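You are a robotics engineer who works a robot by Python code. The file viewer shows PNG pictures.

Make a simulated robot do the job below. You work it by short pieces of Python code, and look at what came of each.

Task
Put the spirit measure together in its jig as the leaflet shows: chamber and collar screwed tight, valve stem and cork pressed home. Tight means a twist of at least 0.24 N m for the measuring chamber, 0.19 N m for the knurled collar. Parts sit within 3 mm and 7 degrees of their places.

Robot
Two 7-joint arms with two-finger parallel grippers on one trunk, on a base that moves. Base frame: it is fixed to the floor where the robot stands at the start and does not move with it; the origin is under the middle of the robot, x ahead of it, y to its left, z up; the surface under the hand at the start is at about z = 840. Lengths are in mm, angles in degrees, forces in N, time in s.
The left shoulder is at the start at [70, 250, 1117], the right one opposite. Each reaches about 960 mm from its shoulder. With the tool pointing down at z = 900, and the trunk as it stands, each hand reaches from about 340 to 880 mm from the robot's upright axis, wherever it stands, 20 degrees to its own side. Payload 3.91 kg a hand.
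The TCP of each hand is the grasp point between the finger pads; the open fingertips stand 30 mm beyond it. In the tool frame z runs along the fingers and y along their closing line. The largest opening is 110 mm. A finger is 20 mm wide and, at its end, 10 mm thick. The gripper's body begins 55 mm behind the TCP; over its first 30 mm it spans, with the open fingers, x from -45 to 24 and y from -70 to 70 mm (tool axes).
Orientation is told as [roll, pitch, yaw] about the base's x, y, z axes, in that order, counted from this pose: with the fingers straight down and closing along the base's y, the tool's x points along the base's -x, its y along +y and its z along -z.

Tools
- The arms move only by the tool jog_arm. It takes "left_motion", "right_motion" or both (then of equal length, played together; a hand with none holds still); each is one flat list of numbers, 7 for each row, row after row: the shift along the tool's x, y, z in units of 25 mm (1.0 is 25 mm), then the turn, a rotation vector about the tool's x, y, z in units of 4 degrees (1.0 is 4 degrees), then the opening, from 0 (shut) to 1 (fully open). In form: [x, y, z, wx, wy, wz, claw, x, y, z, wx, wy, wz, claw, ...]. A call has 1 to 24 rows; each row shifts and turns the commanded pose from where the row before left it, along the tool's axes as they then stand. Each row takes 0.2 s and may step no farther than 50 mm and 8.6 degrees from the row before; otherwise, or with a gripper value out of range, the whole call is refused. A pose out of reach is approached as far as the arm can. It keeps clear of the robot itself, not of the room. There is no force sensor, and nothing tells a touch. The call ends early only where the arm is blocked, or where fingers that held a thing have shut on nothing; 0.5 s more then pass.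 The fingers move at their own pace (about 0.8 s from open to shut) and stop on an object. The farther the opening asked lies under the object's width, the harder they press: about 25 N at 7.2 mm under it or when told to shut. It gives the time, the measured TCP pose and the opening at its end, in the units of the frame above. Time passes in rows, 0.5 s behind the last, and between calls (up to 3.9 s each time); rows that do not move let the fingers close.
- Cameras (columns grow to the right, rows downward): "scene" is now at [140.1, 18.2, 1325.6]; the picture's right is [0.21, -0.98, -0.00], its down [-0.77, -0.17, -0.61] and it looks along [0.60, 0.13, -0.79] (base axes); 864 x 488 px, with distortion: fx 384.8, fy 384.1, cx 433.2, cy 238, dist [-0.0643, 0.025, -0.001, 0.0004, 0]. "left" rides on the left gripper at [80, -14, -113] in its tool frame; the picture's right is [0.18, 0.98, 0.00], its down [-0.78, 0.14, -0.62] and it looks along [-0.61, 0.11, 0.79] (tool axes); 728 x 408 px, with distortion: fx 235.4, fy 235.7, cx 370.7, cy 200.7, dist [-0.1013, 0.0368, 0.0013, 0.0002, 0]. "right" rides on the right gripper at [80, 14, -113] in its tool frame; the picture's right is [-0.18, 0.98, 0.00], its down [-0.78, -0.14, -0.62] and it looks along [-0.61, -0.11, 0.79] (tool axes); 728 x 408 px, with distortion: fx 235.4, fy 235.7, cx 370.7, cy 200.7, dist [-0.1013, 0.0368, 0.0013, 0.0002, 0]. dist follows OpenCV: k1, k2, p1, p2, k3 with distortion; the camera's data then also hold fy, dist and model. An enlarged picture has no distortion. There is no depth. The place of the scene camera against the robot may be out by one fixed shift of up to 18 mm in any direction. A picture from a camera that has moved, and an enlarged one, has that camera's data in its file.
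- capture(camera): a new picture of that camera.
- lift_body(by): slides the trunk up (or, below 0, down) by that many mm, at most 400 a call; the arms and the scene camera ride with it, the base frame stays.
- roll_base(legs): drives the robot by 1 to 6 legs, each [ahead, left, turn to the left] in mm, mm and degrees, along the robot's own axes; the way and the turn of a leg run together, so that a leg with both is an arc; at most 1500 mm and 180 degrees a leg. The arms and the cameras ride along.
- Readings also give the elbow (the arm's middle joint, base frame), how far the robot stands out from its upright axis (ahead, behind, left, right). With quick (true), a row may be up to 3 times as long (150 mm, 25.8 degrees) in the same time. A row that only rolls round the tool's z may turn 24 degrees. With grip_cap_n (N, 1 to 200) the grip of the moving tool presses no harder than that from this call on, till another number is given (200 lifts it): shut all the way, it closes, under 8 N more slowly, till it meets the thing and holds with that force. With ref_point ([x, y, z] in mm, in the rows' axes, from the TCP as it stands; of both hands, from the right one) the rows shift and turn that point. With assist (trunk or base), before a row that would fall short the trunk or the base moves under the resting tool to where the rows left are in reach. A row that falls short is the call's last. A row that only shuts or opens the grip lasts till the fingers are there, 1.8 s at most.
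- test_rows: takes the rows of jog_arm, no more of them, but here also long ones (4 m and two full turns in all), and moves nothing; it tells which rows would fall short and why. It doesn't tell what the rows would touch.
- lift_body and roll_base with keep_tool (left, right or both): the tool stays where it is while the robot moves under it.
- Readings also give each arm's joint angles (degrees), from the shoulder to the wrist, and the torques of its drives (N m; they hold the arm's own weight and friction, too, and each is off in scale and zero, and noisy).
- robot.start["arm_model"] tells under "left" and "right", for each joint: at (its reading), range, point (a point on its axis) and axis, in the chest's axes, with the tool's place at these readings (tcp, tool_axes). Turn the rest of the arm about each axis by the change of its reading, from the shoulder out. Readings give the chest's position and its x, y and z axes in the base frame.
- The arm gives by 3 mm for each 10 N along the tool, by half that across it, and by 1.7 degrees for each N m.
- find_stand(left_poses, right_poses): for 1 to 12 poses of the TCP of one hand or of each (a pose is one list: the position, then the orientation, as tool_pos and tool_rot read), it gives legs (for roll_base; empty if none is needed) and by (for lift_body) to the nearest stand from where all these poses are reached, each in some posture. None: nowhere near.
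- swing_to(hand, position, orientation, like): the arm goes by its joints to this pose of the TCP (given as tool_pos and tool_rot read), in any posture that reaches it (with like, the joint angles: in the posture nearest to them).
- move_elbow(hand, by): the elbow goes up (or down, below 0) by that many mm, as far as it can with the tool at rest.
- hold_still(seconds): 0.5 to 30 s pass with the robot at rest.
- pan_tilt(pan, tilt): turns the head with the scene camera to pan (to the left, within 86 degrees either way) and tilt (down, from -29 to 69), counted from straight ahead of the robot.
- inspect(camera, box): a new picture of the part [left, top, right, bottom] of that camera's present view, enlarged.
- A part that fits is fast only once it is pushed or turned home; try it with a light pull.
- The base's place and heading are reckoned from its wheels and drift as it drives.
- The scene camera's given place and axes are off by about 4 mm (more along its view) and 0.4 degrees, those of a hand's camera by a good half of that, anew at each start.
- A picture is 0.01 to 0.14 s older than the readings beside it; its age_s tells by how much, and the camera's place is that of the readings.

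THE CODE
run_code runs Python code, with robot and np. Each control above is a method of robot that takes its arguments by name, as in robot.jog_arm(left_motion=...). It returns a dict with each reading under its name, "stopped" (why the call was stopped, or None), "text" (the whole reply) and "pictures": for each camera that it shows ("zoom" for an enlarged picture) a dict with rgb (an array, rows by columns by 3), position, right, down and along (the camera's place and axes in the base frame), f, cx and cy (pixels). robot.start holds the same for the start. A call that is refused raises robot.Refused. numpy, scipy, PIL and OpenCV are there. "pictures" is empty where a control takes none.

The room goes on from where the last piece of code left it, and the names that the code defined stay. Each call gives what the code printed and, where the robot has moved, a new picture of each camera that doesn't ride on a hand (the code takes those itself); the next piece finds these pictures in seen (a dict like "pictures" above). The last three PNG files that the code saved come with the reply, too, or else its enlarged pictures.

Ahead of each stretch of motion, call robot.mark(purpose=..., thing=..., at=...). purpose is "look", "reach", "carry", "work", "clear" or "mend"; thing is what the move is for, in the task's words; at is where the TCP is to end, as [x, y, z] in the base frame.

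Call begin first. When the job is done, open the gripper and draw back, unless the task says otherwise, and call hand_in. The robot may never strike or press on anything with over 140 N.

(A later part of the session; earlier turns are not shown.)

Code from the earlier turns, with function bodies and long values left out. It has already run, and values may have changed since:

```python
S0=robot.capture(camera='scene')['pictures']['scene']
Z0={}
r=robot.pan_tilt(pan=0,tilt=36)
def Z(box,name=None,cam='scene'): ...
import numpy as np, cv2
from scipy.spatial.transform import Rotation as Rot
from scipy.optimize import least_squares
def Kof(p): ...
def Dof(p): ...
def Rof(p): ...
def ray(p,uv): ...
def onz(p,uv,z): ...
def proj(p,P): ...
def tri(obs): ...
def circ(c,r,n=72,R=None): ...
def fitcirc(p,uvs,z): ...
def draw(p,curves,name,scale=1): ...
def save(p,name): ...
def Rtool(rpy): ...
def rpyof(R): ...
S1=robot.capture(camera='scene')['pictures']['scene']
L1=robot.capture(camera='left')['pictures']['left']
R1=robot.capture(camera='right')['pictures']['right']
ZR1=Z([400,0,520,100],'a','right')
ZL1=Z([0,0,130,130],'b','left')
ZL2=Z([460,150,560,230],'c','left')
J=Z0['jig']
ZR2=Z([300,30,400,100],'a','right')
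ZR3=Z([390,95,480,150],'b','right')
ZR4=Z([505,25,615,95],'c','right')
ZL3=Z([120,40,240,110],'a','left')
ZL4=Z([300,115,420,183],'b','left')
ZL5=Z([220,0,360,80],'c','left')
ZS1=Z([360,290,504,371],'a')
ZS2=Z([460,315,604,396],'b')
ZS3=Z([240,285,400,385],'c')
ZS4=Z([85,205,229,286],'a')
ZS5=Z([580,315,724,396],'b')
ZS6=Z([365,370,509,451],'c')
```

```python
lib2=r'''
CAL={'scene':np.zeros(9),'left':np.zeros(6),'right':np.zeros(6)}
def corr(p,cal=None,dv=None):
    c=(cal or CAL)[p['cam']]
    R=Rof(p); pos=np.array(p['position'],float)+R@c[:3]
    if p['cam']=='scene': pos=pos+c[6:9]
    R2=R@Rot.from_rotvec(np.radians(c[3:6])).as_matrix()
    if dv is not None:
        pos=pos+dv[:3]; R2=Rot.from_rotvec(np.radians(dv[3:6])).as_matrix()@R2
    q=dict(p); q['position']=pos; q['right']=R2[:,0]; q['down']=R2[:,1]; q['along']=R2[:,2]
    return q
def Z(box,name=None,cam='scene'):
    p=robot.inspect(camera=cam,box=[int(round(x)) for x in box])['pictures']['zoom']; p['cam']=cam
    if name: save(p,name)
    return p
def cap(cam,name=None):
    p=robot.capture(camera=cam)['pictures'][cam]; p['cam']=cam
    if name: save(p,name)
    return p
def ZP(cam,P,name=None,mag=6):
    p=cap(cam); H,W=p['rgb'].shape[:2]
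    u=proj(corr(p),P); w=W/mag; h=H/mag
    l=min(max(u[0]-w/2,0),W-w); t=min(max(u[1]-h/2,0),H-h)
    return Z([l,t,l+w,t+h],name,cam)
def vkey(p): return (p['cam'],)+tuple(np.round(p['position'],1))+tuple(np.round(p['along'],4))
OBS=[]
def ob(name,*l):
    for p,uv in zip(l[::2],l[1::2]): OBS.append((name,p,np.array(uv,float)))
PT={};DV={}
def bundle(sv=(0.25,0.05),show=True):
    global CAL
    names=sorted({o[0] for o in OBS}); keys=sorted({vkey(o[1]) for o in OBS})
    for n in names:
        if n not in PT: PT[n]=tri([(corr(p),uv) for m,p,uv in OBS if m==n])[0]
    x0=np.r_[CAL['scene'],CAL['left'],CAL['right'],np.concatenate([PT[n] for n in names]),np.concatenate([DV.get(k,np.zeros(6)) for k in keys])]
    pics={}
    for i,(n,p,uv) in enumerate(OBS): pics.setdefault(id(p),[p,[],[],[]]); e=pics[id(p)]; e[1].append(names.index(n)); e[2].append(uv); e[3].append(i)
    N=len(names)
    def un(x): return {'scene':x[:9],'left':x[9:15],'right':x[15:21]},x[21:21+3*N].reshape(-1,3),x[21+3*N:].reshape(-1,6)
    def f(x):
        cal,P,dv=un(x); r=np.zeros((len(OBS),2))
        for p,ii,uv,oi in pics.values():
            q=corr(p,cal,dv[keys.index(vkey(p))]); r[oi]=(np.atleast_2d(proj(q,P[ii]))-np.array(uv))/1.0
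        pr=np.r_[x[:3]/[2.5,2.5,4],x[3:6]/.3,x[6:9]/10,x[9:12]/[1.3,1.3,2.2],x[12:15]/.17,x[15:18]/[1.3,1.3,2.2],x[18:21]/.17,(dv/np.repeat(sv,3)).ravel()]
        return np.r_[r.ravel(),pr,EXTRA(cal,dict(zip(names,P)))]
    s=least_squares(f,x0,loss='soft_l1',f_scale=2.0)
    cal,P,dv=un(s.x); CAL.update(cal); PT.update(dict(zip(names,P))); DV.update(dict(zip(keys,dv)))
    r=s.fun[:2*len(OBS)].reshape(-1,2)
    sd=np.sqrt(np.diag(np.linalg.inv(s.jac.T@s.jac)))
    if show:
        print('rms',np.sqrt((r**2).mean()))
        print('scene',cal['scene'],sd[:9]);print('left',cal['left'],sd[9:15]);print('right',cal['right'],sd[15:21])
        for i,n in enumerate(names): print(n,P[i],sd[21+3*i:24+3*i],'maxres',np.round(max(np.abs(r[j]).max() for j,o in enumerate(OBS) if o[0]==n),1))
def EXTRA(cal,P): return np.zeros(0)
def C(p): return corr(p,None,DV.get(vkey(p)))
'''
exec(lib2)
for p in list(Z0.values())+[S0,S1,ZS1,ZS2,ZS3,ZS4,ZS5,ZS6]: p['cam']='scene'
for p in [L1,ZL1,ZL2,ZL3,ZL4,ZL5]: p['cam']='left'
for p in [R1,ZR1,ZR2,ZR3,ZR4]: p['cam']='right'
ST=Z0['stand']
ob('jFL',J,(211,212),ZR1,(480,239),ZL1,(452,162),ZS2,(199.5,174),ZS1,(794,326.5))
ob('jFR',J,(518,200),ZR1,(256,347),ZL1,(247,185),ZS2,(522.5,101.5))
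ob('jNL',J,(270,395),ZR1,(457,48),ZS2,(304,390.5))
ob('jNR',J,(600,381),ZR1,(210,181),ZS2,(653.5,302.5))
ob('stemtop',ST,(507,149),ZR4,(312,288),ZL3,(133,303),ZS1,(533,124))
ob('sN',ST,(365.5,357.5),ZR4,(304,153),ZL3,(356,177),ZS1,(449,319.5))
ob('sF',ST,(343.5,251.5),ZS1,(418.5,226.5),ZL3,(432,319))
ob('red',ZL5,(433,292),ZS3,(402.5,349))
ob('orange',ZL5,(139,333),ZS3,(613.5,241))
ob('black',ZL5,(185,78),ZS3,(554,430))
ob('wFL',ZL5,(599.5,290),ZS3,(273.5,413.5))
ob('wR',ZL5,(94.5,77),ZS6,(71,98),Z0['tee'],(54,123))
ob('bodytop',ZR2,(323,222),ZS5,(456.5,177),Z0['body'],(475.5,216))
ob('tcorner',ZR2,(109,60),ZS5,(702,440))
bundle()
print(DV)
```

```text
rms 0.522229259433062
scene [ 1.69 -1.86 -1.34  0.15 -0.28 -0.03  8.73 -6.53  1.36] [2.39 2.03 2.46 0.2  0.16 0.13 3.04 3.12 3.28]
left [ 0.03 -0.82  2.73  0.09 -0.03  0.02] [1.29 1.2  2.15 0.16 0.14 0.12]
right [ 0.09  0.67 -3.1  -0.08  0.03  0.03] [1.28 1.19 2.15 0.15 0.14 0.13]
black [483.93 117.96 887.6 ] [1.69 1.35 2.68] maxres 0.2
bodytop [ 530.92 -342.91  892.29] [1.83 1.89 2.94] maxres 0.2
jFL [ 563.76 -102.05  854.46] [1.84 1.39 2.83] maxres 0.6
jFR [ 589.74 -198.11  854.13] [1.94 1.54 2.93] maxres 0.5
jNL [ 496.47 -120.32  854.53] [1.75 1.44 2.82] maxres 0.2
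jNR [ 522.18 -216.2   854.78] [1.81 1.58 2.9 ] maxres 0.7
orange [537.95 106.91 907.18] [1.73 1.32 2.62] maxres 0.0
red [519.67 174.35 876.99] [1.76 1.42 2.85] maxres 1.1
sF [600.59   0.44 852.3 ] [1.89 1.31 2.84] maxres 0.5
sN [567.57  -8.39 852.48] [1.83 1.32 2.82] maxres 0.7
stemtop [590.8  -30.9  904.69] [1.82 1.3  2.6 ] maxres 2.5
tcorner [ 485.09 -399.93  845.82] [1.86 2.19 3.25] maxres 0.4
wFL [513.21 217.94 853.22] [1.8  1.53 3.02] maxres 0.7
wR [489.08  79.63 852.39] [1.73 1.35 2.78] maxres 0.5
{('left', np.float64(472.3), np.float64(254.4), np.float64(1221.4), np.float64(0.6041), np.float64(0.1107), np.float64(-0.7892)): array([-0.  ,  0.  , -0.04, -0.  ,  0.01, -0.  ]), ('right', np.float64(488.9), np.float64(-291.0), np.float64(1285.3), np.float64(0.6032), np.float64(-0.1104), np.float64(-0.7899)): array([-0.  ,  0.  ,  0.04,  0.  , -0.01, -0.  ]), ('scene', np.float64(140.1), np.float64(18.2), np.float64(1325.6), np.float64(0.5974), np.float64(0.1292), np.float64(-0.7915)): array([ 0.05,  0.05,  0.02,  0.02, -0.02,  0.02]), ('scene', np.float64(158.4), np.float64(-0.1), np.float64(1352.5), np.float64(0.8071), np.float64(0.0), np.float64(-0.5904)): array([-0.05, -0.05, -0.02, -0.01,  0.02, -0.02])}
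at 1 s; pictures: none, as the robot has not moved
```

```python
lib3=r'''
from scipy.ndimage import map_coordinates, gaussian_filter
def edges(p,uv,nrm,w=6,sig=0.8):
    im=p.get('_g')
    if im is None:
        im=gaussian_filter(p['rgb'].astype(float),(sig,sig,0))
    s=np.arange(-w,w+.01,.25)
    X=uv[:,0,None]+nrm[:,0,None]*s; Y=uv[:,1,None]+nrm[:,1,None]*s
    v=np.stack([map_coordinates(im[...,k],[Y,X],order=1,mode='nearest') for k in range(3)],-1)
    g=np.linalg.norm(np.gradient(gaussian_filter(v,(0,2,0)),axis=1),axis=-1)
    g=g*np.exp(-0.5*(s/(w*1.2))**2)
    j=g[:,2:-2].argmax(1)+2; i=np.arange(len(uv))
    H,W=im.shape[:2]
    ok=(X[i,j]>2)&(X[i,j]<W-3)&(Y[i,j]>2)&(Y[i,j]<H-3)
    return np.c_[X[i,j],Y[i,j]],g[i,j]*4*ok
def arcpts(c,r,arcs=None,n=90,R=None):
    arcs=arcs or [(0,360)]
    t=np.radians(np.concatenate([np.arange(a,b,360/n) for a,b in arcs]))
    Q=np.c_[np.cos(t),np.sin(t),0*t]; T=np.c_[-np.sin(t),np.cos(t),0*t]
    if R is not None: Q=Q@R.T; T=T@R.T
    return np.array(c,float)+r*Q,T
def snap(q,c,d,arcs=None,ws=(8,4,2.5),fixd=False,freez=False,R=None,ret=False):
    c=np.array(c,float); r=d/2
    for w in ws:
        P,T=arcpts(c,r,arcs,R=R); uv=proj(q,P); t=proj(q,P+.01*T)-uv; t/=np.linalg.norm(t,axis=1)[:,None]
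        n=np.c_[t[:,1],-t[:,0]]
        e,g=edges(q,uv,n,w); ok=g>0.8
        def f(x):
            cc=[x[0],x[1],x[2] if freez else c[2]]; rr=r if (fixd or freez) else x[2]
            return ((proj(q,arcpts(cc,rr,arcs,R=R)[0])-e)*n).sum(1)[ok]
        s=least_squares(f,[c[0],c[1],c[2] if freez else r],loss='cauchy',f_scale=max(.5,w/5))
        c[:2]=s.x[:2]
        if freez: c[2]=s.x[2]
        elif not fixd: r=s.x[2]
    inl=np.abs(s.fun)<1
    if ret: return c,2*r,e[ok][inl]
    return c,round(2*r,2),round(float(inl.sum()/len(ok)),2)
def zat(q,uv,xy):
    d=ray(q,uv);o=q['position']; t=((np.array(xy[:2])-o[:2])@d[:2])/(d[:2]@d[:2]); X=o+t*d
    return round(X[2],2),round(float(np.cross(np.r_[d[:2]/np.linalg.norm(d[:2]),0],np.r_[X[:2]-xy[:2],0])[2]),2)
def zcyl(q,uv,xy,d):
    v=ray(q,uv);o=q['position']; w=o[:2]-np.array(xy[:2]); a=v[:2]@v[:2];b=2*w@v[:2];c=w@w-d*d/4
    t=(-b-np.sqrt(max(b*b-4*a*c,0)))/2/a
    return round((o+t*v)[2],2)
'''
exec(lib3)
TZ=845.8
# jig
q=C(ZS2);qr=C(ZR1);ql=C(ZL1)
for a,b in [((537,174),(286,230)),((353,216),(430,166)),((514,139),(293,260)),((333,180),(435,199))]:
    print('jig top corner',tri([(q,a),(qr,b)]))
print('plate corner',tri([(q,(705,329)),(qr,(182,168))]),tri([(q,(535,72)),(qr,(241,374))]))
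print('plate bottom',zat(q,(286,451),onz(q,(285,434),853.6)))
print('jig bottom',onz(q,[(338,274),(323,244)],853.6))
print('jig outer bottom',fitcirc(q,[(338,274),(385,311),(427,323),(469,322),(501,305)],853.6))
# body
q=C(ZS5);print('body',snap(q,PT['bodytop'],30),snap(q,PT['bodytop'],17),snap(C(ZR2),PT['bodytop'],30),snap(C(ZR2),PT['bodytop'],17))
print('body bottom',zcyl(q,(415,326),PT['bodytop'],29))
print('lug',tri([(q,(326,225)),(C(ZR2),(409,222))]),tri([(q,(332,248)),(C(ZR2),(409,196))]),tri([(q,(511,276)),(C(ZR2),(259,193))]),tri([(q,(504,253)),(C(ZR2),(259,219))]))
# tee
q=C(ZS6)
print('tee base',fitcirc(q,[(385,305),(400,315),(424,319),(450,314),(470,300)],TZ))
c=fitcirc(q,[(385,305),(400,315),(424,319),(450,314),(470,300)],TZ)[0]
print(zat(q,(424.5,133),c),zat(q,(424,247),c))
print('bar',onz(q,[(268,343),(571,170)],TZ+4.5))
# spring
print('spring top',tri([(C(ZS1),(334,199)),(C(ZR4),(506,178)),(C(ZL3),(400,268))]))
print('spring bot',tri([(C(ZS1),(336,294)),(C(ZR4),(408,169)),(C(ZL3),(492,241))]))
print('disc',tri([(C(ZS1),(531,214)),(C(ZR4),(233,268)),(C(ZL3),(251,270))]))
print('seal',tri([(C(J),(510,38)),(C(ZR3),(346,228)),(C(ZL1),(342,346))]))
```

```text
jig top corner (array([ 543.88, -188.71,  877.29]), array([2.32, 2.32]))
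jig top corner (array([ 530.65, -135.66,  879.38]), array([0.13, 0.13]))
jig top corner (array([ 555.32, -185.52,  877.14]), array([2.54, 2.54]))
jig top corner (array([ 542.1 , -132.46,  879.33]), array([0.14, 0.14]))
plate corner (array([ 515.43, -227.65,  853.39]), array([0.14, 0.14])) (array([ 600.52, -204.76,  853.79]), array([0.5, 0.5]))
plate bottom (np.float64(846.7), -1.03)
jig bottom [[ 531.81 -135.14  853.6 ]
 [ 541.32 -132.74  853.6 ]]
jig outer bottom (array([ 543.48, -159.6 ,  853.6 ]), np.float64(54.12), np.float64(0.13))
body (array([ 531.04, -342.93,  892.29]), np.float64(28.96), 0.98) (array([ 531.02, -342.92,  892.29]), np.float64(17.07), 1.0) (array([ 531.09, -343.04,  892.29]), np.float64(28.98), 1.0) (array([ 531.09, -343.05,  892.29]), np.float64(17.1), 1.0)
body bottom 848.33
lug (array([ 538.74, -321.63,  862.02]), array([0.16, 0.16])) (array([ 532.12, -320.44,  861.17]), array([0.39, 0.39])) (array([ 523.37, -364.14,  861.19]), array([0.47, 0.47])) (array([ 529.99, -365.7 ,  861.77]), array([0.14, 0.14]))
tee base (array([450.68,  -9.57, 845.8 ]), np.float64(29.34), np.float64(0.08))
(np.float64(898.94), 0.05) (np.float64(851.17), 0.1)
bar [[428.02  26.51 850.3 ]
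 [471.01 -45.67 850.3 ]]
spring top (array([576.51,  22.57, 890.47]), array([0.38, 0.29, 0.22]))
spring bot (array([576.81,  22.76, 852.55]), array([0.56, 0.24, 0.4 ]))
disc (array([590.95, -30.95, 868.4 ]), array([0.14, 0.13, 0.23]))
seal (array([ 662.21, -201.15,  854.75]), array([0.8 , 0.39, 0.72]))
at 1 s; pictures: none, as the robot has not moved
```

```python
lib4=r'''
from scipy.spatial.transform import Slerp
def yawR(y): return Rtool([0,0,y])
def asR(o): 
    o=np.array(o,float)
    return yawR(float(o)) if o.ndim==0 else (Rtool(o) if o.shape==(3,) else o)
def pose(h,r=None):
    r=r or LAST; return np.array(r[h+'_tool_pos'],float),Rtool(r[h+'_tool_rot'])
def plan(h,wps,v=42,w=7.5,n=None,blend=25,ease=True):
    """wps: list of (pos,orient or None,gap mm or None). smooth path from the commanded pose"""
    p0,Rc,g0=CMD[h]; P=[p0];Rs=[Rc];G=[g0]
    for p,o,g in wps:
        P.append(np.array(p,float));Rs.append(Rs[-1] if o is None else asR(o));G.append(G[-1] if g is None else g)
    P=np.array(P);RR=Rot.from_matrix(Rs)
    L=[max(np.linalg.norm(P[i+1]-P[i]),np.degrees((RR[i].inv()*RR[i+1]).magnitude())*v/w,1e-3) for i in range(len(P)-1)]
    S=np.r_[0,np.cumsum(L)]; sl=Slerp(S,RR)
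    def lin(s): return np.array([np.interp(s,S,P[:,k]) for k in range(3)])
    def at(s):
        for i in range(1,len(P)-1):
            b=min(blend,L[i-1]*.5,L[i]*.5)
            if abs(s-S[i])<b:
                t=(s-S[i]+b)/2/b
                return (1-t)**2*lin(S[i]-b)+2*t*(1-t)*P[i]+t*t*lin(S[i]+b)
        return lin(s)
    def prof(n):
        k=np.arange(n)+.5; a=np.minimum(1,np.minimum(k,n-k)/2.0) if ease else np.ones(n)
        return a/a.sum()
    if n is None:
        n=1
        while prof(n).max()*S[-1]>v: n+=1
    ss=np.minimum(np.cumsum(prof(n))*S[-1],S[-1])
    return [(at(s),sl(s).as_matrix(),float(np.interp(s,S,G))) for s in ss]
def rows(h,tr,start=None):
    p,R,g=start or CMD[h]; out=[]
    for p2,R2,g2 in tr:
        out+=list(R.T@(p2-p)/25)+list(np.degrees(Rot.from_matrix(R.T@R2).as_rotvec())/4)+[min(1,max(0,g2/110))]
        p,R=p2,R2
    return [0.0 if abs(x)<1e-9 else float(x) for x in out]
def rep(h,r=None):
    r=r or LAST
    print(h,'t',r['clock'],'pos',np.array(r[h+'_tool_pos']),'rot',np.array(r[h+'_tool_rot']),'gap',r[h+'_finger_gap'],'| meas-cmd',np.array(r[h+'_tool_pos'])-CMD[h][0],np.degrees(Rot.from_matrix(Rtool(r[h+'_tool_rot'])@CMD[h][1].T).as_rotvec()),'stopped',r['stopped'])
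    print('    q',np.array(r[h+'_joint angles']),'tau',np.array(r[h+'_joint torques']),'chest',np.array(r['chest position']))
LOG=[]
def run(trs,quiet=False,**kw):
    global LAST
    n=max(len(t) for t in trs.values())
    trs={h:list(t)+[t[-1]]*(n-len(t)) for h,t in trs.items()}
    for i in range(0,n,24):
        a={h+'_motion':rows(h,t[i:i+24]) for h,t in trs.items()}
        r=robot.jog_arm(**a,**kw); LAST=r
        for h,t in trs.items(): CMD[h]=t[i:i+24][-1]
        LOG.append(({k:v for k,v in r.items() if k!='pictures'},dict(CMD)))
        if r['stopped']:
            print('STOPPED',r['text']); break
    if not quiet:
        for h in trs: rep(h)
    return r
def go(h,wps,v=42,w=7.5,n=None,blend=25,ease=True,quiet=False,**kw):
    return run({h:plan(h,wps,v,w,n,blend,ease)},quiet,**kw)
def grip(h,g,**kw):
    return run({h:[(CMD[h][0],CMD[h][1],g)]},**kw)
def test(h,tr):
    if len(tr)>24: tr=tr[::-1][::int(np.ceil(len(tr)/24))][::-1]
    r=robot.test_rows(**{h+'_motion':rows(h,tr)}); print(len(tr),'rows:',r['text']); return r
def mark(purpose,thing,at): robot.mark(purpose=purpose,thing=thing,at=[round(float(x),1) for x in at])
'''
exec(lib4)
LAST=r
print(r['text'][:80])
```

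```text
clock: 1.2
left_tool_pos: [551.9, 268.9, 1105.9]
left_tool_rot: [0.0, 0.1, -0.1]
at 1 s; pictures: none, as the robot has not moved
```

```python
CMD={h:pose(h)+(110.,) for h in ['left','right']}
JIG=np.array([543.2,-159.3]);JYAW=15.1
tr=plan('right',[([460,-30,1010],30.8,50),([449,-10,955],30.8,44)])
test('right',tr)
test('right',[(np.array(p,float),yawR(y),40) for p,y in [([449,-10,955],30.8),([449,-10,909],30.8),([543,-159,960],15),([543,-159,917],15),([577,23,905],15),([531,-343,905],10),([591,-31,920],15),([662,-201,878],15),([543,-159,1000],15)]])
q=C(Z0['cham'])
print('cham bottom',fitcirc(q,[(392,292),(405,299),(425,301),(445,297),(460,290)],TZ))
for z in [895,900,905,910,915]: print(fitcirc(q,[(307,150),(330,120),(380,107),(425,110),(444,128),(420,158),(370,172),(325,168)],z))
q=C(Z0['cork'])
print('cork',fitcirc(q,[(388,186),(400,193),(420,195),(445,188),(465,173),(474,152)],TZ))
print('collar',fitcirc(q,[(305,415),(325,428),(360,432),(410,418),(450,390),(475,350)],TZ))
```

```text
12 rows: every row is in reach
9 rows: every row is in reach
cham bottom (array([830.15, 621.28, 845.8 ]), np.float64(31.85), np.float64(0.13))
(array([843.88, 630.84, 895.  ]), np.float64(50.2), np.float64(0.67))
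(array([835.88, 623.69, 900.  ]), np.float64(49.62), np.float64(0.66))
(array([827.89, 616.55, 905.  ]), np.float64(49.04), np.float64(0.65))
(array([819.9, 609.4, 910. ]), np.float64(48.46), np.float64(0.64))
(array([811.91, 602.25, 915.  ]), np.float64(47.89), np.float64(0.64))
cork (array([416.33, 529.73, 845.8 ]), np.float64(32.64), np.float64(0.34))
collar (array([332.63, 484.69, 845.8 ]), np.float64(60.46), np.float64(0.3))
at 1 s; pictures: scene
```

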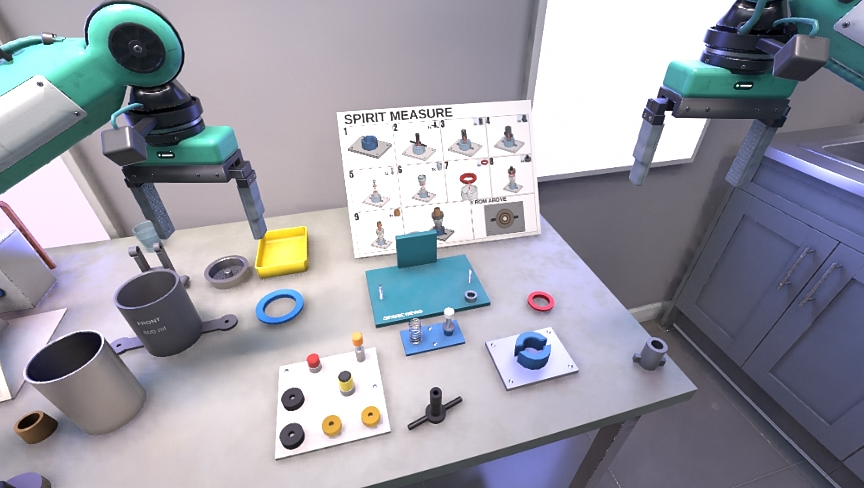

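```python
mark('reach','plunger',[449,-10,909])
go('right',[([452,-20,1000],30.8,48),([449,-10,948],30.8,44)],blend=50)
A0=cap('right','a'); A1=ZP('right',[449,-10,880],'b',mag=4); A2=ZP('scene',[449,-10,900],'c')
```

```text
right t 4.5 pos [448.7  -8.7 949.3] rot [-0.2  0.2 30.6] gap 44.1 | meas-cmd [-0.3  1.3  1.3] [-0.27  0.07 -0.2 ] stopped None
    q [  98.4   21.6  -94.9  115.4  -83.8   85.3 -117.4] tau [30.82  2.36 10.78 -3.75 -0.02 -0.12 -0.27] chest [   3.6    0.7 1116.6]
at 5 s; pictures: scene, a.png, b.png, c.png
```

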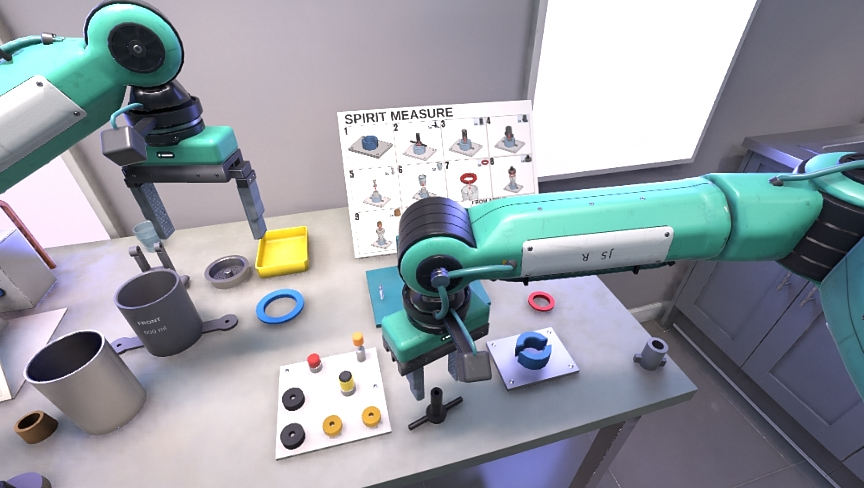

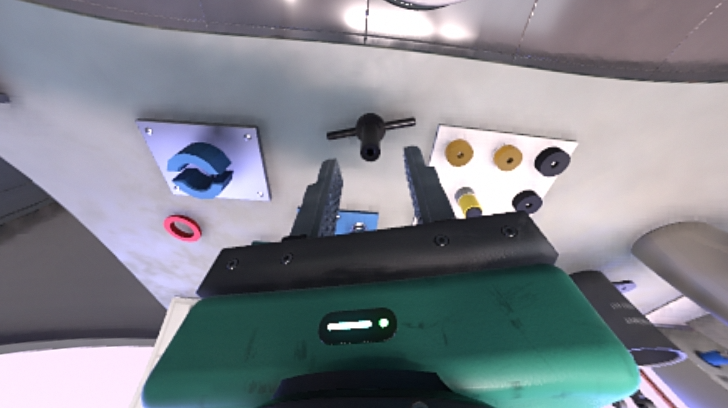

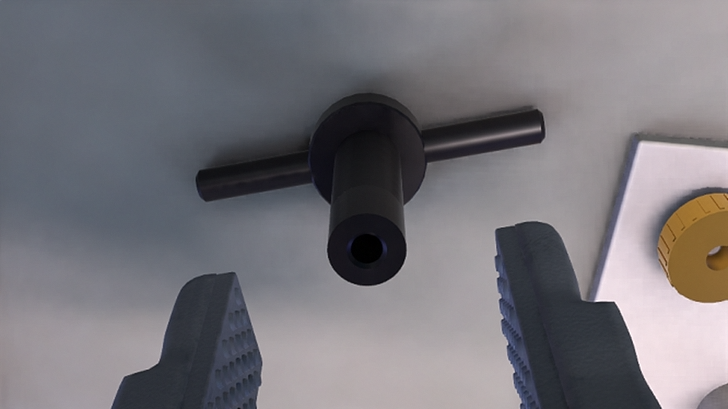

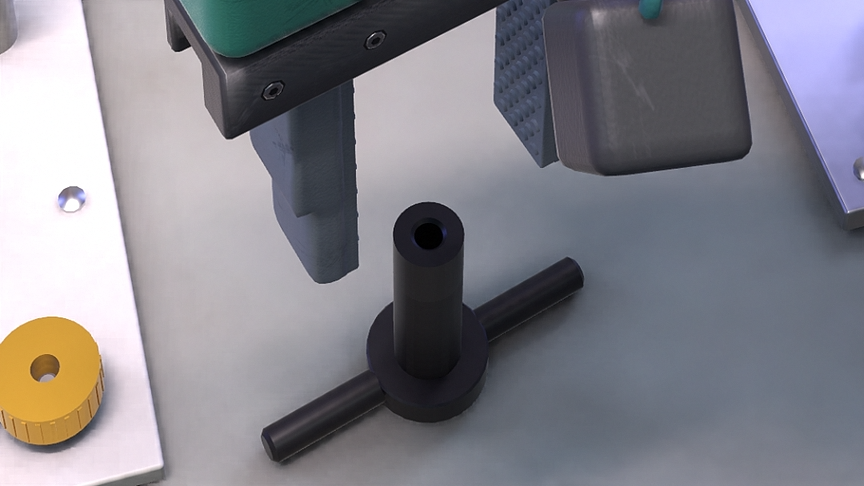

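```python
A3=ZP('right',[543,-159,860],'a',mag=4.2); A4=ZP('right',[480,100,870],'b',mag=5)
def fingers(h,r=None):
    r=r or LAST; p,R=pose(h,r); g=r[h+'_finger_gap']/2; cs=[]
    for s in (1,-1):
        pts=[(10,s*g,0),(10,s*g,30),(-10,s*g,30),(-10,s*g,0)]
        cs.append(np.concatenate([np.linspace(a,b,12) for a,b in zip(pts[:-1],pts[1:])])@R.T+p)
        cs.append(np.linspace((10,s*g,30),(10,s*(g+10),30),6)@R.T+p)
    return [np.concatenate(cs)]
draw(C(A1),fingers('right'),'c',scale=2)
for n in ['jFL','jFR','jNL','jNR']: print(n,proj(C(A3),PT[n]))
for n in ['wR','black']: print(n,proj(C(A4),PT[n]))
```

```text
jFL [598.29 315.86]
jFR [248.53 290.12]
jNL [540.85  91.87]
jNR [119.5   55.97]
wR [234.15 163.09]
black [438.35 290.84]
at 5 s; pictures: a.png, b.png, c.png
```

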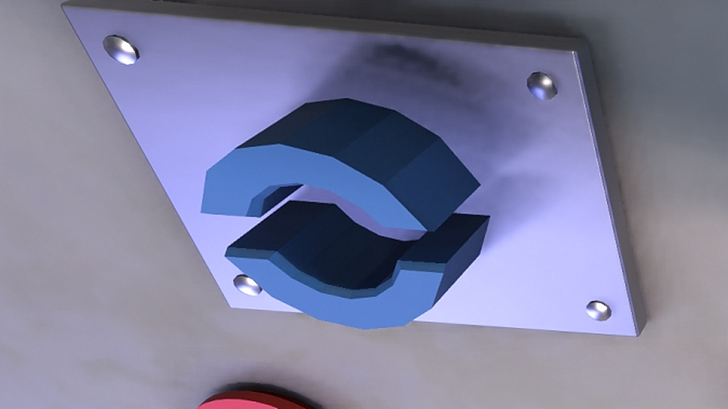

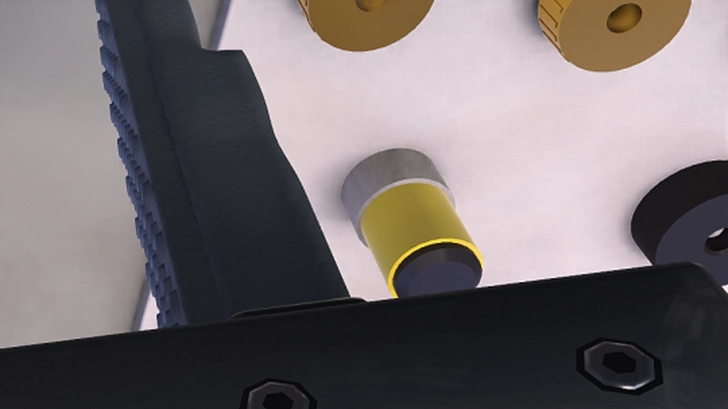

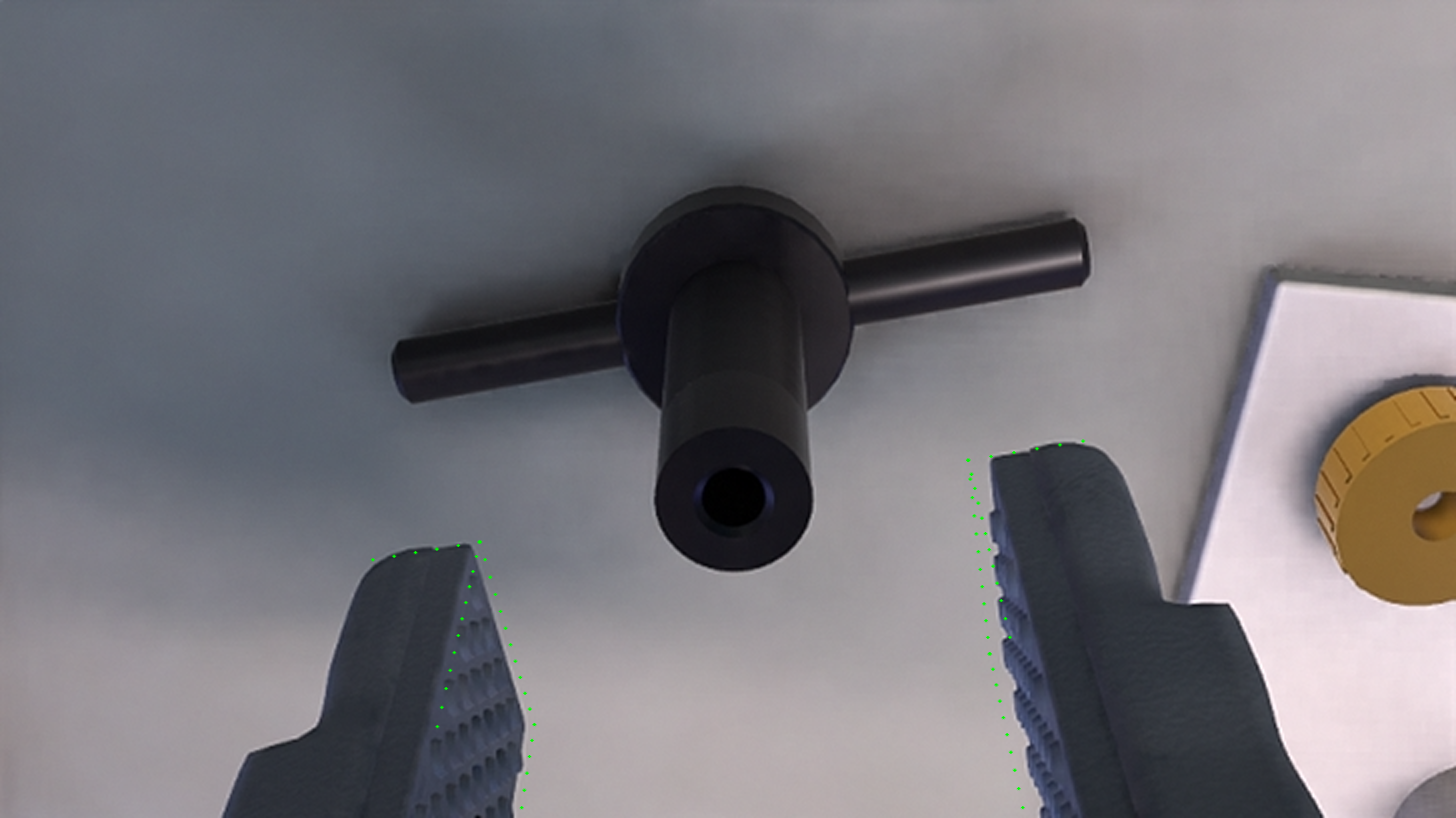

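```python
ob('jFL',A3,(598.5,310.5));ob('jFR',A3,(247.5,285));ob('jNL',A3,(542,86));ob('jNR',A3,(120.5,50))
ob('teetop',A1,(367,249),A2,(428.5,234.5),ZS6,(424.5,133),Z0['tee'],(410.5,203.5))
ob('wR',A2,(72,199))
ob('jc1',ZS2,(353,216),ZR1,(430,166),A3,(427,231),J,(347,263))
ob('jc2',ZS2,(333,180),ZR1,(435,199),A3,(443,272),J,(333,231))
ob('jb1',ZS2,(338,274),A3,(481,185),J,(318,311))
ob('jb2',ZS2,(323,244),A3,(490,215),J,(309,285))
bundle()
for p in [A1,A2]: print(snap(C(p),PT['teetop'],15,ws=(4,2.5)))
print(onz(C(A1),[(198,186),(543,126)],TZ+4.5),onz(C(A2),[(269,445),(576,271)],TZ+4.5))
```

```text
rms 0.4719831324038553
scene [ 1.7  -1.89 -1.13  0.18 -0.26 -0.06  7.71 -6.89  0.84] [2.36 1.95 2.17 0.16 0.14 0.1  2.26 2.77 2.98]
left [ 0.14 -1.08  3.13  0.11 -0.04  0.01] [1.09 1.21 2.02 0.16 0.13 0.12]
right [-0.55  1.18 -2.71 -0.06  0.04 -0.05] [0.94 1.13 1.91 0.13 0.11 0.09]
black [483.89 117.64 886.38] [1.52 1.11 2.06] maxres 0.1
bodytop [ 531.33 -344.21  890.99] [1.59 1.02 2.23] maxres 0.4
jFL [ 563.88 -102.74  853.35] [1.64 1.06 2.1 ] maxres 0.7
jFR [ 589.93 -198.99  853.17] [1.71 1.08 2.17] maxres 0.6
jNL [ 496.56 -121.02  853.28] [1.54 1.03 2.13] maxres 0.4
jNR [ 522.46 -217.14  853.49] [1.57 1.04 2.15] maxres 0.6
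jb1 [ 532.77 -136.17  851.34] [2.11 1.21 2.75] maxres 0.2
jb2 [ 541.2  -133.34  852.61] [2.24 1.22 2.85] maxres 0.8
jc1 [ 530.82 -136.42  878.31] [1.58 1.03 2.08] maxres 0.7
jc2 [ 542.4  -133.03  878.24] [1.6  1.04 2.09] maxres 0.6
orange [538.03 106.59 906.01] [1.56 1.12 2.04] maxres 0.1
red [519.72 174.15 875.69] [1.6  1.19 2.2 ] maxres 1.1
sF [600.77  -0.07 851.14] [1.7  1.12 2.11] maxres 0.4
sN [567.67  -8.91 851.35] [1.64 1.09 2.08] maxres 0.7
stemtop [590.95 -31.43 903.68] [1.63 1.07 2.01] maxres 2.8
tcorner [ 485.43 -401.45  844.36] [1.59 1.07 2.4 ] maxres 0.4
teetop [449.01  -9.96 900.44] [1.6  1.04 2.52] maxres 0.3
wFL [513.26 217.82 851.83] [1.64 1.27 2.31] maxres 0.6
wR [489.05  79.21 851.13] [1.54 1.1  2.08] maxres 0.5
(array([449.3 ,  -9.99, 900.44]), np.float64(15.87), 0.99)
(array([449.21,  -9.85, 900.44]), np.float64(15.9), 0.98)
[[470.97 -46.87 850.3 ]
 [427.6   26.77 850.3 ]] [[427.58  26.39 850.3 ]
 [470.59 -46.18 850.3 ]]
at 5 s; pictures: none, as the robot has not moved
```

```python
TZ=844.5
go('right',[([449.4,-10.6,908],30.8,30)],v=18)
A5=ZP('right',[449,-10,880],'a',mag=4)
print(snap(C(A5),PT['teetop'],16,ws=(8,4,2.5)))
```

```text
right t 5.8 pos [451.  -11.8 909.8] rot [-0.1  0.1 30.7] gap 31.7 | meas-cmd [ 1.6 -1.2  1.8] [-0.14  0.03 -0.1 ] stopped None
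    q [  95.5   21.7  -98.4  115.5  -88.2   82.1 -117.3] tau [30.26  2.45 10.11 -3.15 -0.06 -0.16 -0.23] chest [   5.4    0.9 1117.6]
(array([449.99, -11.12, 900.44]), np.float64(15.87), 1.0)
at 6 s; pictures: scene, a.png
```

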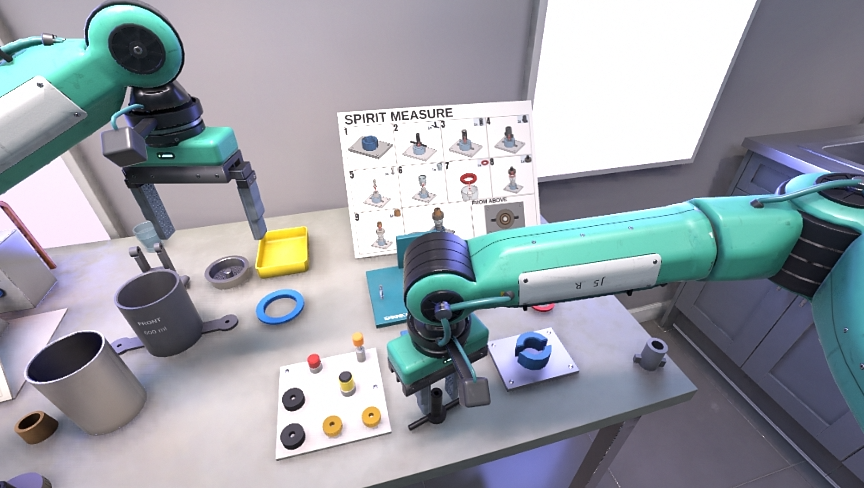

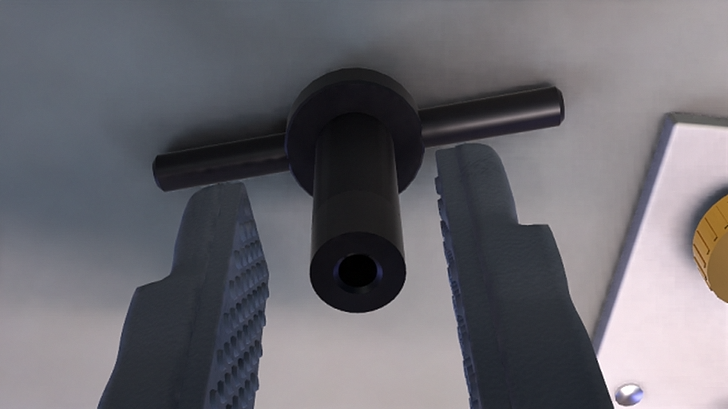

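```python
for p,r in [(A1,LOG[0][0]),(A5,LOG[1][0])]:
    P,R=pose('right',r); print(R.T@(p['position']-P)); print(np.round(R.T@Rof(p),4).tolist())
print(LAST['text'])
for l in LOG: print(l[0]['left_tool_pos'],l[0]['left_tool_rot'],l[0]['chest position'],l[0]['robot x, y, heading'])
print(A2['position'],cap('scene')['position'],S1['position'])
```

```text
[  80.85   13.84 -113.97]
[[-0.1792, -0.7751, -0.6059], [0.9838, -0.1419, -0.1094], [-0.0012, -0.6157, 0.788]]
[  81.04   13.49 -114.48]
[[-0.1793, -0.777, -0.6035], [0.9838, -0.1426, -0.1087], [-0.0016, -0.6132, 0.7899]]
clock: 5.8
left_tool_pos: [552.2, 269.9, 1106.8]
left_tool_rot: [0.0, 0.1, -0.1]
left_finger_gap: 110.0
left_joint angles: [92.6, 48.5, -65.5, 103.0, 98.1, -115.2, 56.7]
left_joint torques: [25.94, 1.57, 14.06, -2.26, -0.04, -0.22, 0.05]
left_elbow: [347.2, 534.3, 1139.8]
right_tool_pos: [451.0, -11.8, 909.8]
right_tool_rot: [-0.1, 0.1, 30.7]
right_finger_gap: 31.7
right_joint angles: [95.5, 21.7, -98.4, 115.5, -88.2, 82.1, -117.3]
right_joint torques: [30.26, 2.45, 10.11, -3.15, -0.06, -0.16, -0.23]
right_elbow: [447.6, -379.5, 1152.1]
right joints allow a turn about the tool's z of: [290.0, -50.0]
trunk travel left (down, up): [-552.0, 388.0]
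robot x, y, heading: [-3.3, 1.2, 0.0]
stands out: [608.0, 290.0, 622.0, 446.0]
chest position: [5.4, 0.9, 1117.6]
chest axes: [[1.0, 0.0, -0.004], [0.0, 1.0, -0.0009], [0.004, 0.0009, 1.0]]
head pan, tilt: [0.0, 36.0]
[552.3, 269.9, 1106.7] [0.0, 0.1, -0.1] [3.6, 0.7, 1116.6] [-3.3, 1.2, 0.0]
[552.2, 269.9, 1106.8] [0.0, 0.1, -0.1] [5.4, 0.9, 1117.6] [-3.3, 1.2, 0.0]
[ 158.6    1.3 1352.3] [ 158.5    1.3 1353.2] [ 158.4   -0.1 1352.5]
at 6 s; pictures: none, as the robot has not moved
```

```python
lib5=r'''
def _o(M):
    u,s,vt=np.linalg.svd(np.array(M,float)); return u@vt
RCT={'right':_o([[-0.1792,-0.7760,-0.6047],[0.9838,-0.1420,-0.1093],[-0.0010,-0.6145,0.7890]]),'left':_o([[0.1792,-0.7760,-0.6047],[0.9838,0.1420,0.1093],[0.0010,-0.6145,0.7890]])}
TCT={'right':np.array([80.2,14,-113.5]),'left':np.array([80.2,-14,-113.5])}
def vis(p):
    """tool pose that goes with this hand picture's given place"""
    h=p['cam']; R=Rof(p)@RCT[h].T; P=np.array(p['position'])-R@TCT[h]
    dv=DV.get(vkey(p))
    if dv is not None:
        Rd=Rot.from_rotvec(np.radians(dv[3:])).as_matrix(); c=corr(p)['position']
        P=c+dv[:3]+Rd@(P-c); R=Rd@R
    return P,R
def intool(p,X):
    P,R=vis(p); return (np.array(X)-P)@R
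'''
exec(lib5)
print(intool(A5,[449.99,-11.12,900.44]),vis(A5)[0],vis(A1)[0])
grip('right',0)
A6=ZP('right',[449,-10,880],'a',mag=4)
s=snap(C(A6),PT['teetop'],16,ws=(8,4,2.5));print(s,intool(A6,s[0]))
```

```text
[-0.52  1.52 10.21] [450.34 -12.67 910.65] [448.42  -9.04 949.92]
right t 6.3 pos [451.  -12.  909.9] rot [-0.1  0.1 30.7] gap 15.1 | meas-cmd [ 1.6 -1.4  1.9] [-0.14  0.03 -0.1 ] stopped None
    q [  95.5   21.7  -98.3  115.5  -88.1   82.2 -117.3] tau [30.46  2.26 10.79 -2.99  0.   -0.18 -0.31] chest [   5.4    0.9 1117.6]
(array([448.16,  -9.33, 900.44]), np.float64(15.12), 0.41) [ 0.01  4.15 10.3 ]
at 6 s; pictures: scene, a.png
```

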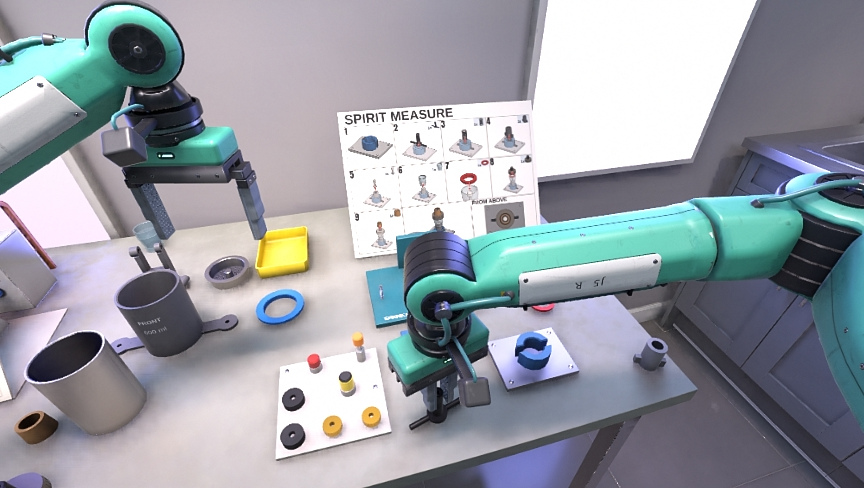

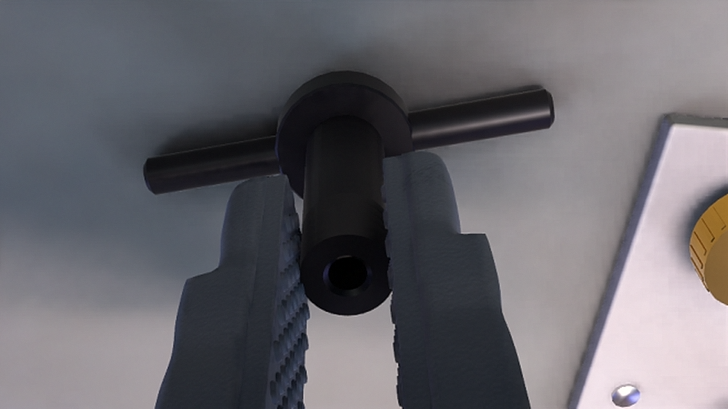

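```python
q=C(A6);s=snap(q,onz(q,(347,273),900.44),16,ws=(3,2),fixd=True);print(s,intool(A6,s[0]))
b=onz(q,[(146,177),(552,108)],TZ+4.5);print(intool(A6,b))
JIG=np.array([543.2,-160.0])
mark('carry','plunger',[543.2,-160,917])
go('right',[([449.4,-10.6,955],None,None),([530,-140,962],15.5,None),([543.0,-160,951],15.3,None)],v=35,blend=25)
B1=ZP('right',[543,-160,875],'a',mag=3.2); B2=ZP('scene',[543,-160,885],'b'); B3=ZP('left',[543,-160,885],'c')
```

```text
(array([450.85, -12.09, 900.44]), 16.0, 0.83) [-0.9   0.4  10.31]
[[ -1.56 -43.15  61.79]
 [ -1.38  43.3   61.7 ]]
right t 9.1 pos [ 545.4 -163.1  954.8] rot [-0.2  0.  15.3] gap 15.0 | meas-cmd [ 2.4 -3.1  3.8] [-0.19 -0.05 -0.  ] stopped None
    q [  98.9   40.9  -96.7  109.2  -84.3   87.1 -127.5] tau [30.07  0.53 10.63 -3.33  0.04 -0.09 -0.35] chest [   4.7   -0.9 1118.1]
at 9 s; pictures: scene, a.png, b.png, c.png
```

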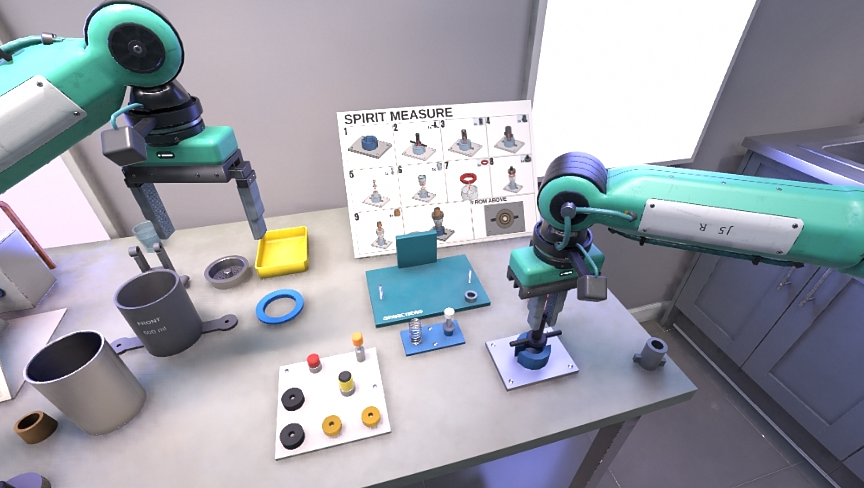

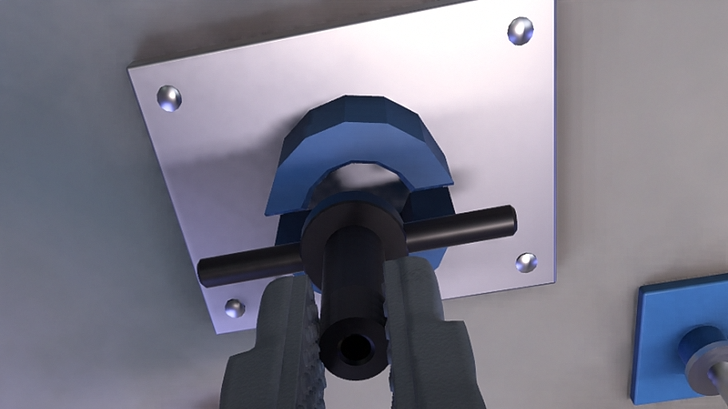

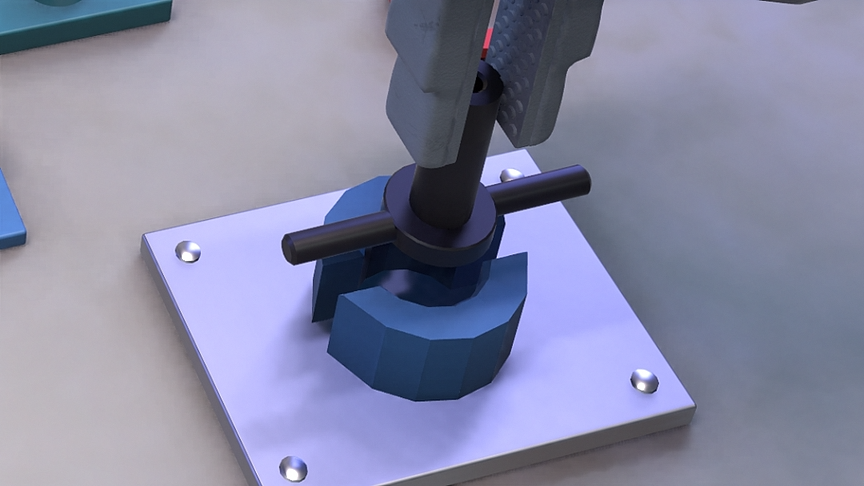

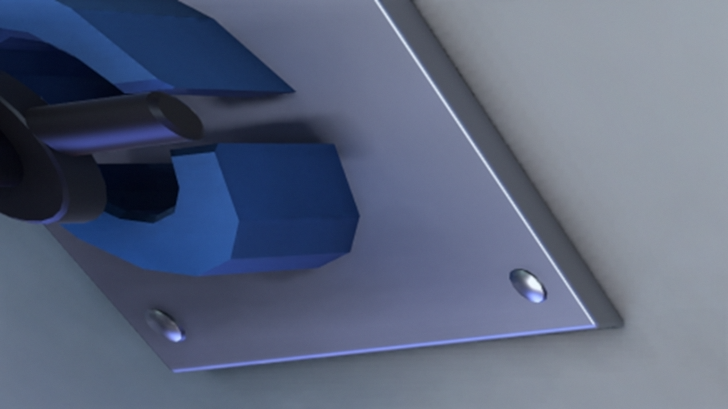

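```python
ob('jFL',B1,(526.5,263),B2,(188,251.5),B3,(528,285.5));ob('jFR',B1,(234.5,307.5),B3,(165.5,325.5));ob('jNL',B1,(520.5,31),B2,(293,469));ob('jNR',B1,(169,98),B2,(644.5,381))
ob('jc1',B1,(454,184),B2,(342,294));ob('jb1',B2,(327,352),B3,(296,92));ob('jb2',B2,(312,322),B3,(334,143))
ob('jc3',B1,(264,215),B2,(528,252),ZS2,(537,174),A3,(201,212),J,(521,256))
bundle(sv=(0.6,0.1))
JIG=np.mean([PT[n] for n in ['jFL','jFR','jNL','jNR']],0);print('JIG',JIG)
d=PT['jFL']-PT['jFR']+PT['jNL']-PT['jNR'];JYAW=np.degrees(np.arctan2(-d[0],d[1]));print(JYAW)
P,R=vis(B1);print('vis',P,rpyof(R))
q=C(B1);zt=P[2]-10.3
s=snap(q,onz(q,(355,349),zt),16,ws=(3,2),fixd=True);print(s,intool(B1,s[0]))
s=snap(q,onz(q,(353,252),zt-47),27,arcs=[(100,290)],ws=(3,2));print('flange',s)
q2=C(B2);s=snap(q2,onz(q2,(440,205),zt-47),27,arcs=[(30,280)],ws=(3,2));print('flange',s)
print(onz(q,[(200,274),(515,219)],zt-51.5),onz(q2,[(288,249),(587,178)],zt-51.5))
print(tri([(q,(515,219)),(q2,(288,249)),(C(B3),(181,118))]))
```

```text
rms 0.45656005942350586
scene [ 1.2  -1.23 -0.61  0.15 -0.28 -0.01  7.67 -7.62  2.12] [2.37 2.13 2.81 0.17 0.16 0.12 2.95 2.9  3.2 ]
left [ 0.19 -0.87  2.98  0.09 -0.04  0.03] [1.13 1.19 2.04 0.15 0.14 0.12]
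right [-0.48  0.87 -2.77 -0.08  0.06 -0.02] [1.02 1.12 1.99 0.13 0.12 0.11]
black [483.94 117.86 886.34] [1.53 1.18 2.12] maxres 0.2
bodytop [ 531.21 -344.37  890.63] [1.64 1.28 2.27] maxres 0.4
jFL [ 563.96 -102.76  853.01] [1.63 1.15 2.14] maxres 0.7
jFR [ 589.99 -199.1   852.73] [1.72 1.22 2.23] maxres 0.8
jNL [ 496.57 -121.02  852.95] [1.54 1.13 2.14] maxres 0.4
jNR [ 522.45 -217.18  853.14] [1.59 1.19 2.2 ] maxres 0.6
jb1 [ 531.76 -135.73  852.41] [1.61 1.16 2.17] maxres 0.7
jb2 [ 540.98 -133.24  852.53] [1.62 1.16 2.17] maxres 0.7
jc1 [ 530.74 -136.29  878.18] [1.58 1.13 2.12] maxres 1.1
jc2 [ 542.39 -133.04  878.  ] [1.61 1.14 2.13] maxres 0.6
jc3 [ 544.27 -187.4   878.06] [1.64 1.18 2.2 ] maxres 0.7
orange [538.1  106.78 905.96] [1.57 1.17 2.09] maxres 0.0
red [519.78 174.4  875.74] [1.61 1.26 2.27] maxres 1.1
sF [600.86   0.05 850.93] [1.7  1.18 2.17] maxres 0.4
sN [567.76  -8.82 851.1 ] [1.64 1.16 2.14] maxres 0.6
stemtop [591.04 -31.38 903.48] [1.64 1.13 2.05] maxres 2.7
tcorner [ 485.27 -401.63  843.87] [1.66 1.4  2.46] maxres 0.3
teetop [449.03  -9.89 900.24] [1.68 1.11 2.58] maxres 0.2
wFL [513.3  218.09 851.93] [1.66 1.35 2.39] maxres 0.7
wR [489.08  79.42 850.99] [1.56 1.17 2.15] maxres 0.5
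JIG [ 543.24 -160.02  852.96]
15.09347654897752
vis [ 544.31 -162.56  954.63] [-0.33 -0.13 15.39]
(array([ 543.66, -161.93,  944.33]), 16.0, 0.82) [ 0.48  0.84 10.29]
flange (array([ 543.85, -162.53,  897.33]), np.float64(27.36), 0.85)
flange (array([ 544.27, -161.33,  897.33]), np.float64(27.9), 0.95)
[[ 556.55 -203.19  892.83]
 [ 533.27 -121.22  892.83]] [[ 533.31 -120.94  892.83]
 [ 556.5  -203.42  892.83]]
(array([ 534.34, -120.99,  891.3 ]), array([0.48, 0.33, 0.35]))
at 9 s; pictures: none, as the robot has not moved
```

```python
def sync(h):
    p,R=pose(h); CMD[h]=(p,R,CMD[h][2]); return p.copy(),R
def Rz(a): return Rot.from_euler('z',a,degrees=True).as_matrix()
p,R=sync('right')
R2=Rtool([0,0,14.8])
go('right',[(p+[-1.3,2.0,-5],R2,None),(p+[-1.3,2.0,-35],None,None)],v=7,blend=3)
B4=ZP('right',[543,-160,875],'a',mag=3.2); B5=ZP('scene',[543,-160,875],'b'); B6=ZP('left',[543,-160,885],'c')
```

```text
right t 11.0 pos [ 541.4 -160.2  918.4] rot [ 0.  -0.4 14.6] gap 15.0 | meas-cmd [-2.7  0.9 -1.4] [ 0.1  -0.39 -0.2 ] stopped None
    q [  96.5   40.7  -99.   109.9  -87.4   83.6 -125.9] tau [25.65 -0.19  9.67 -0.81  0.89 -0.64 -0.43] chest [   4.6   -1.4 1118.2]
at 11 s; pictures: scene, a.png, b.png, c.png
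```

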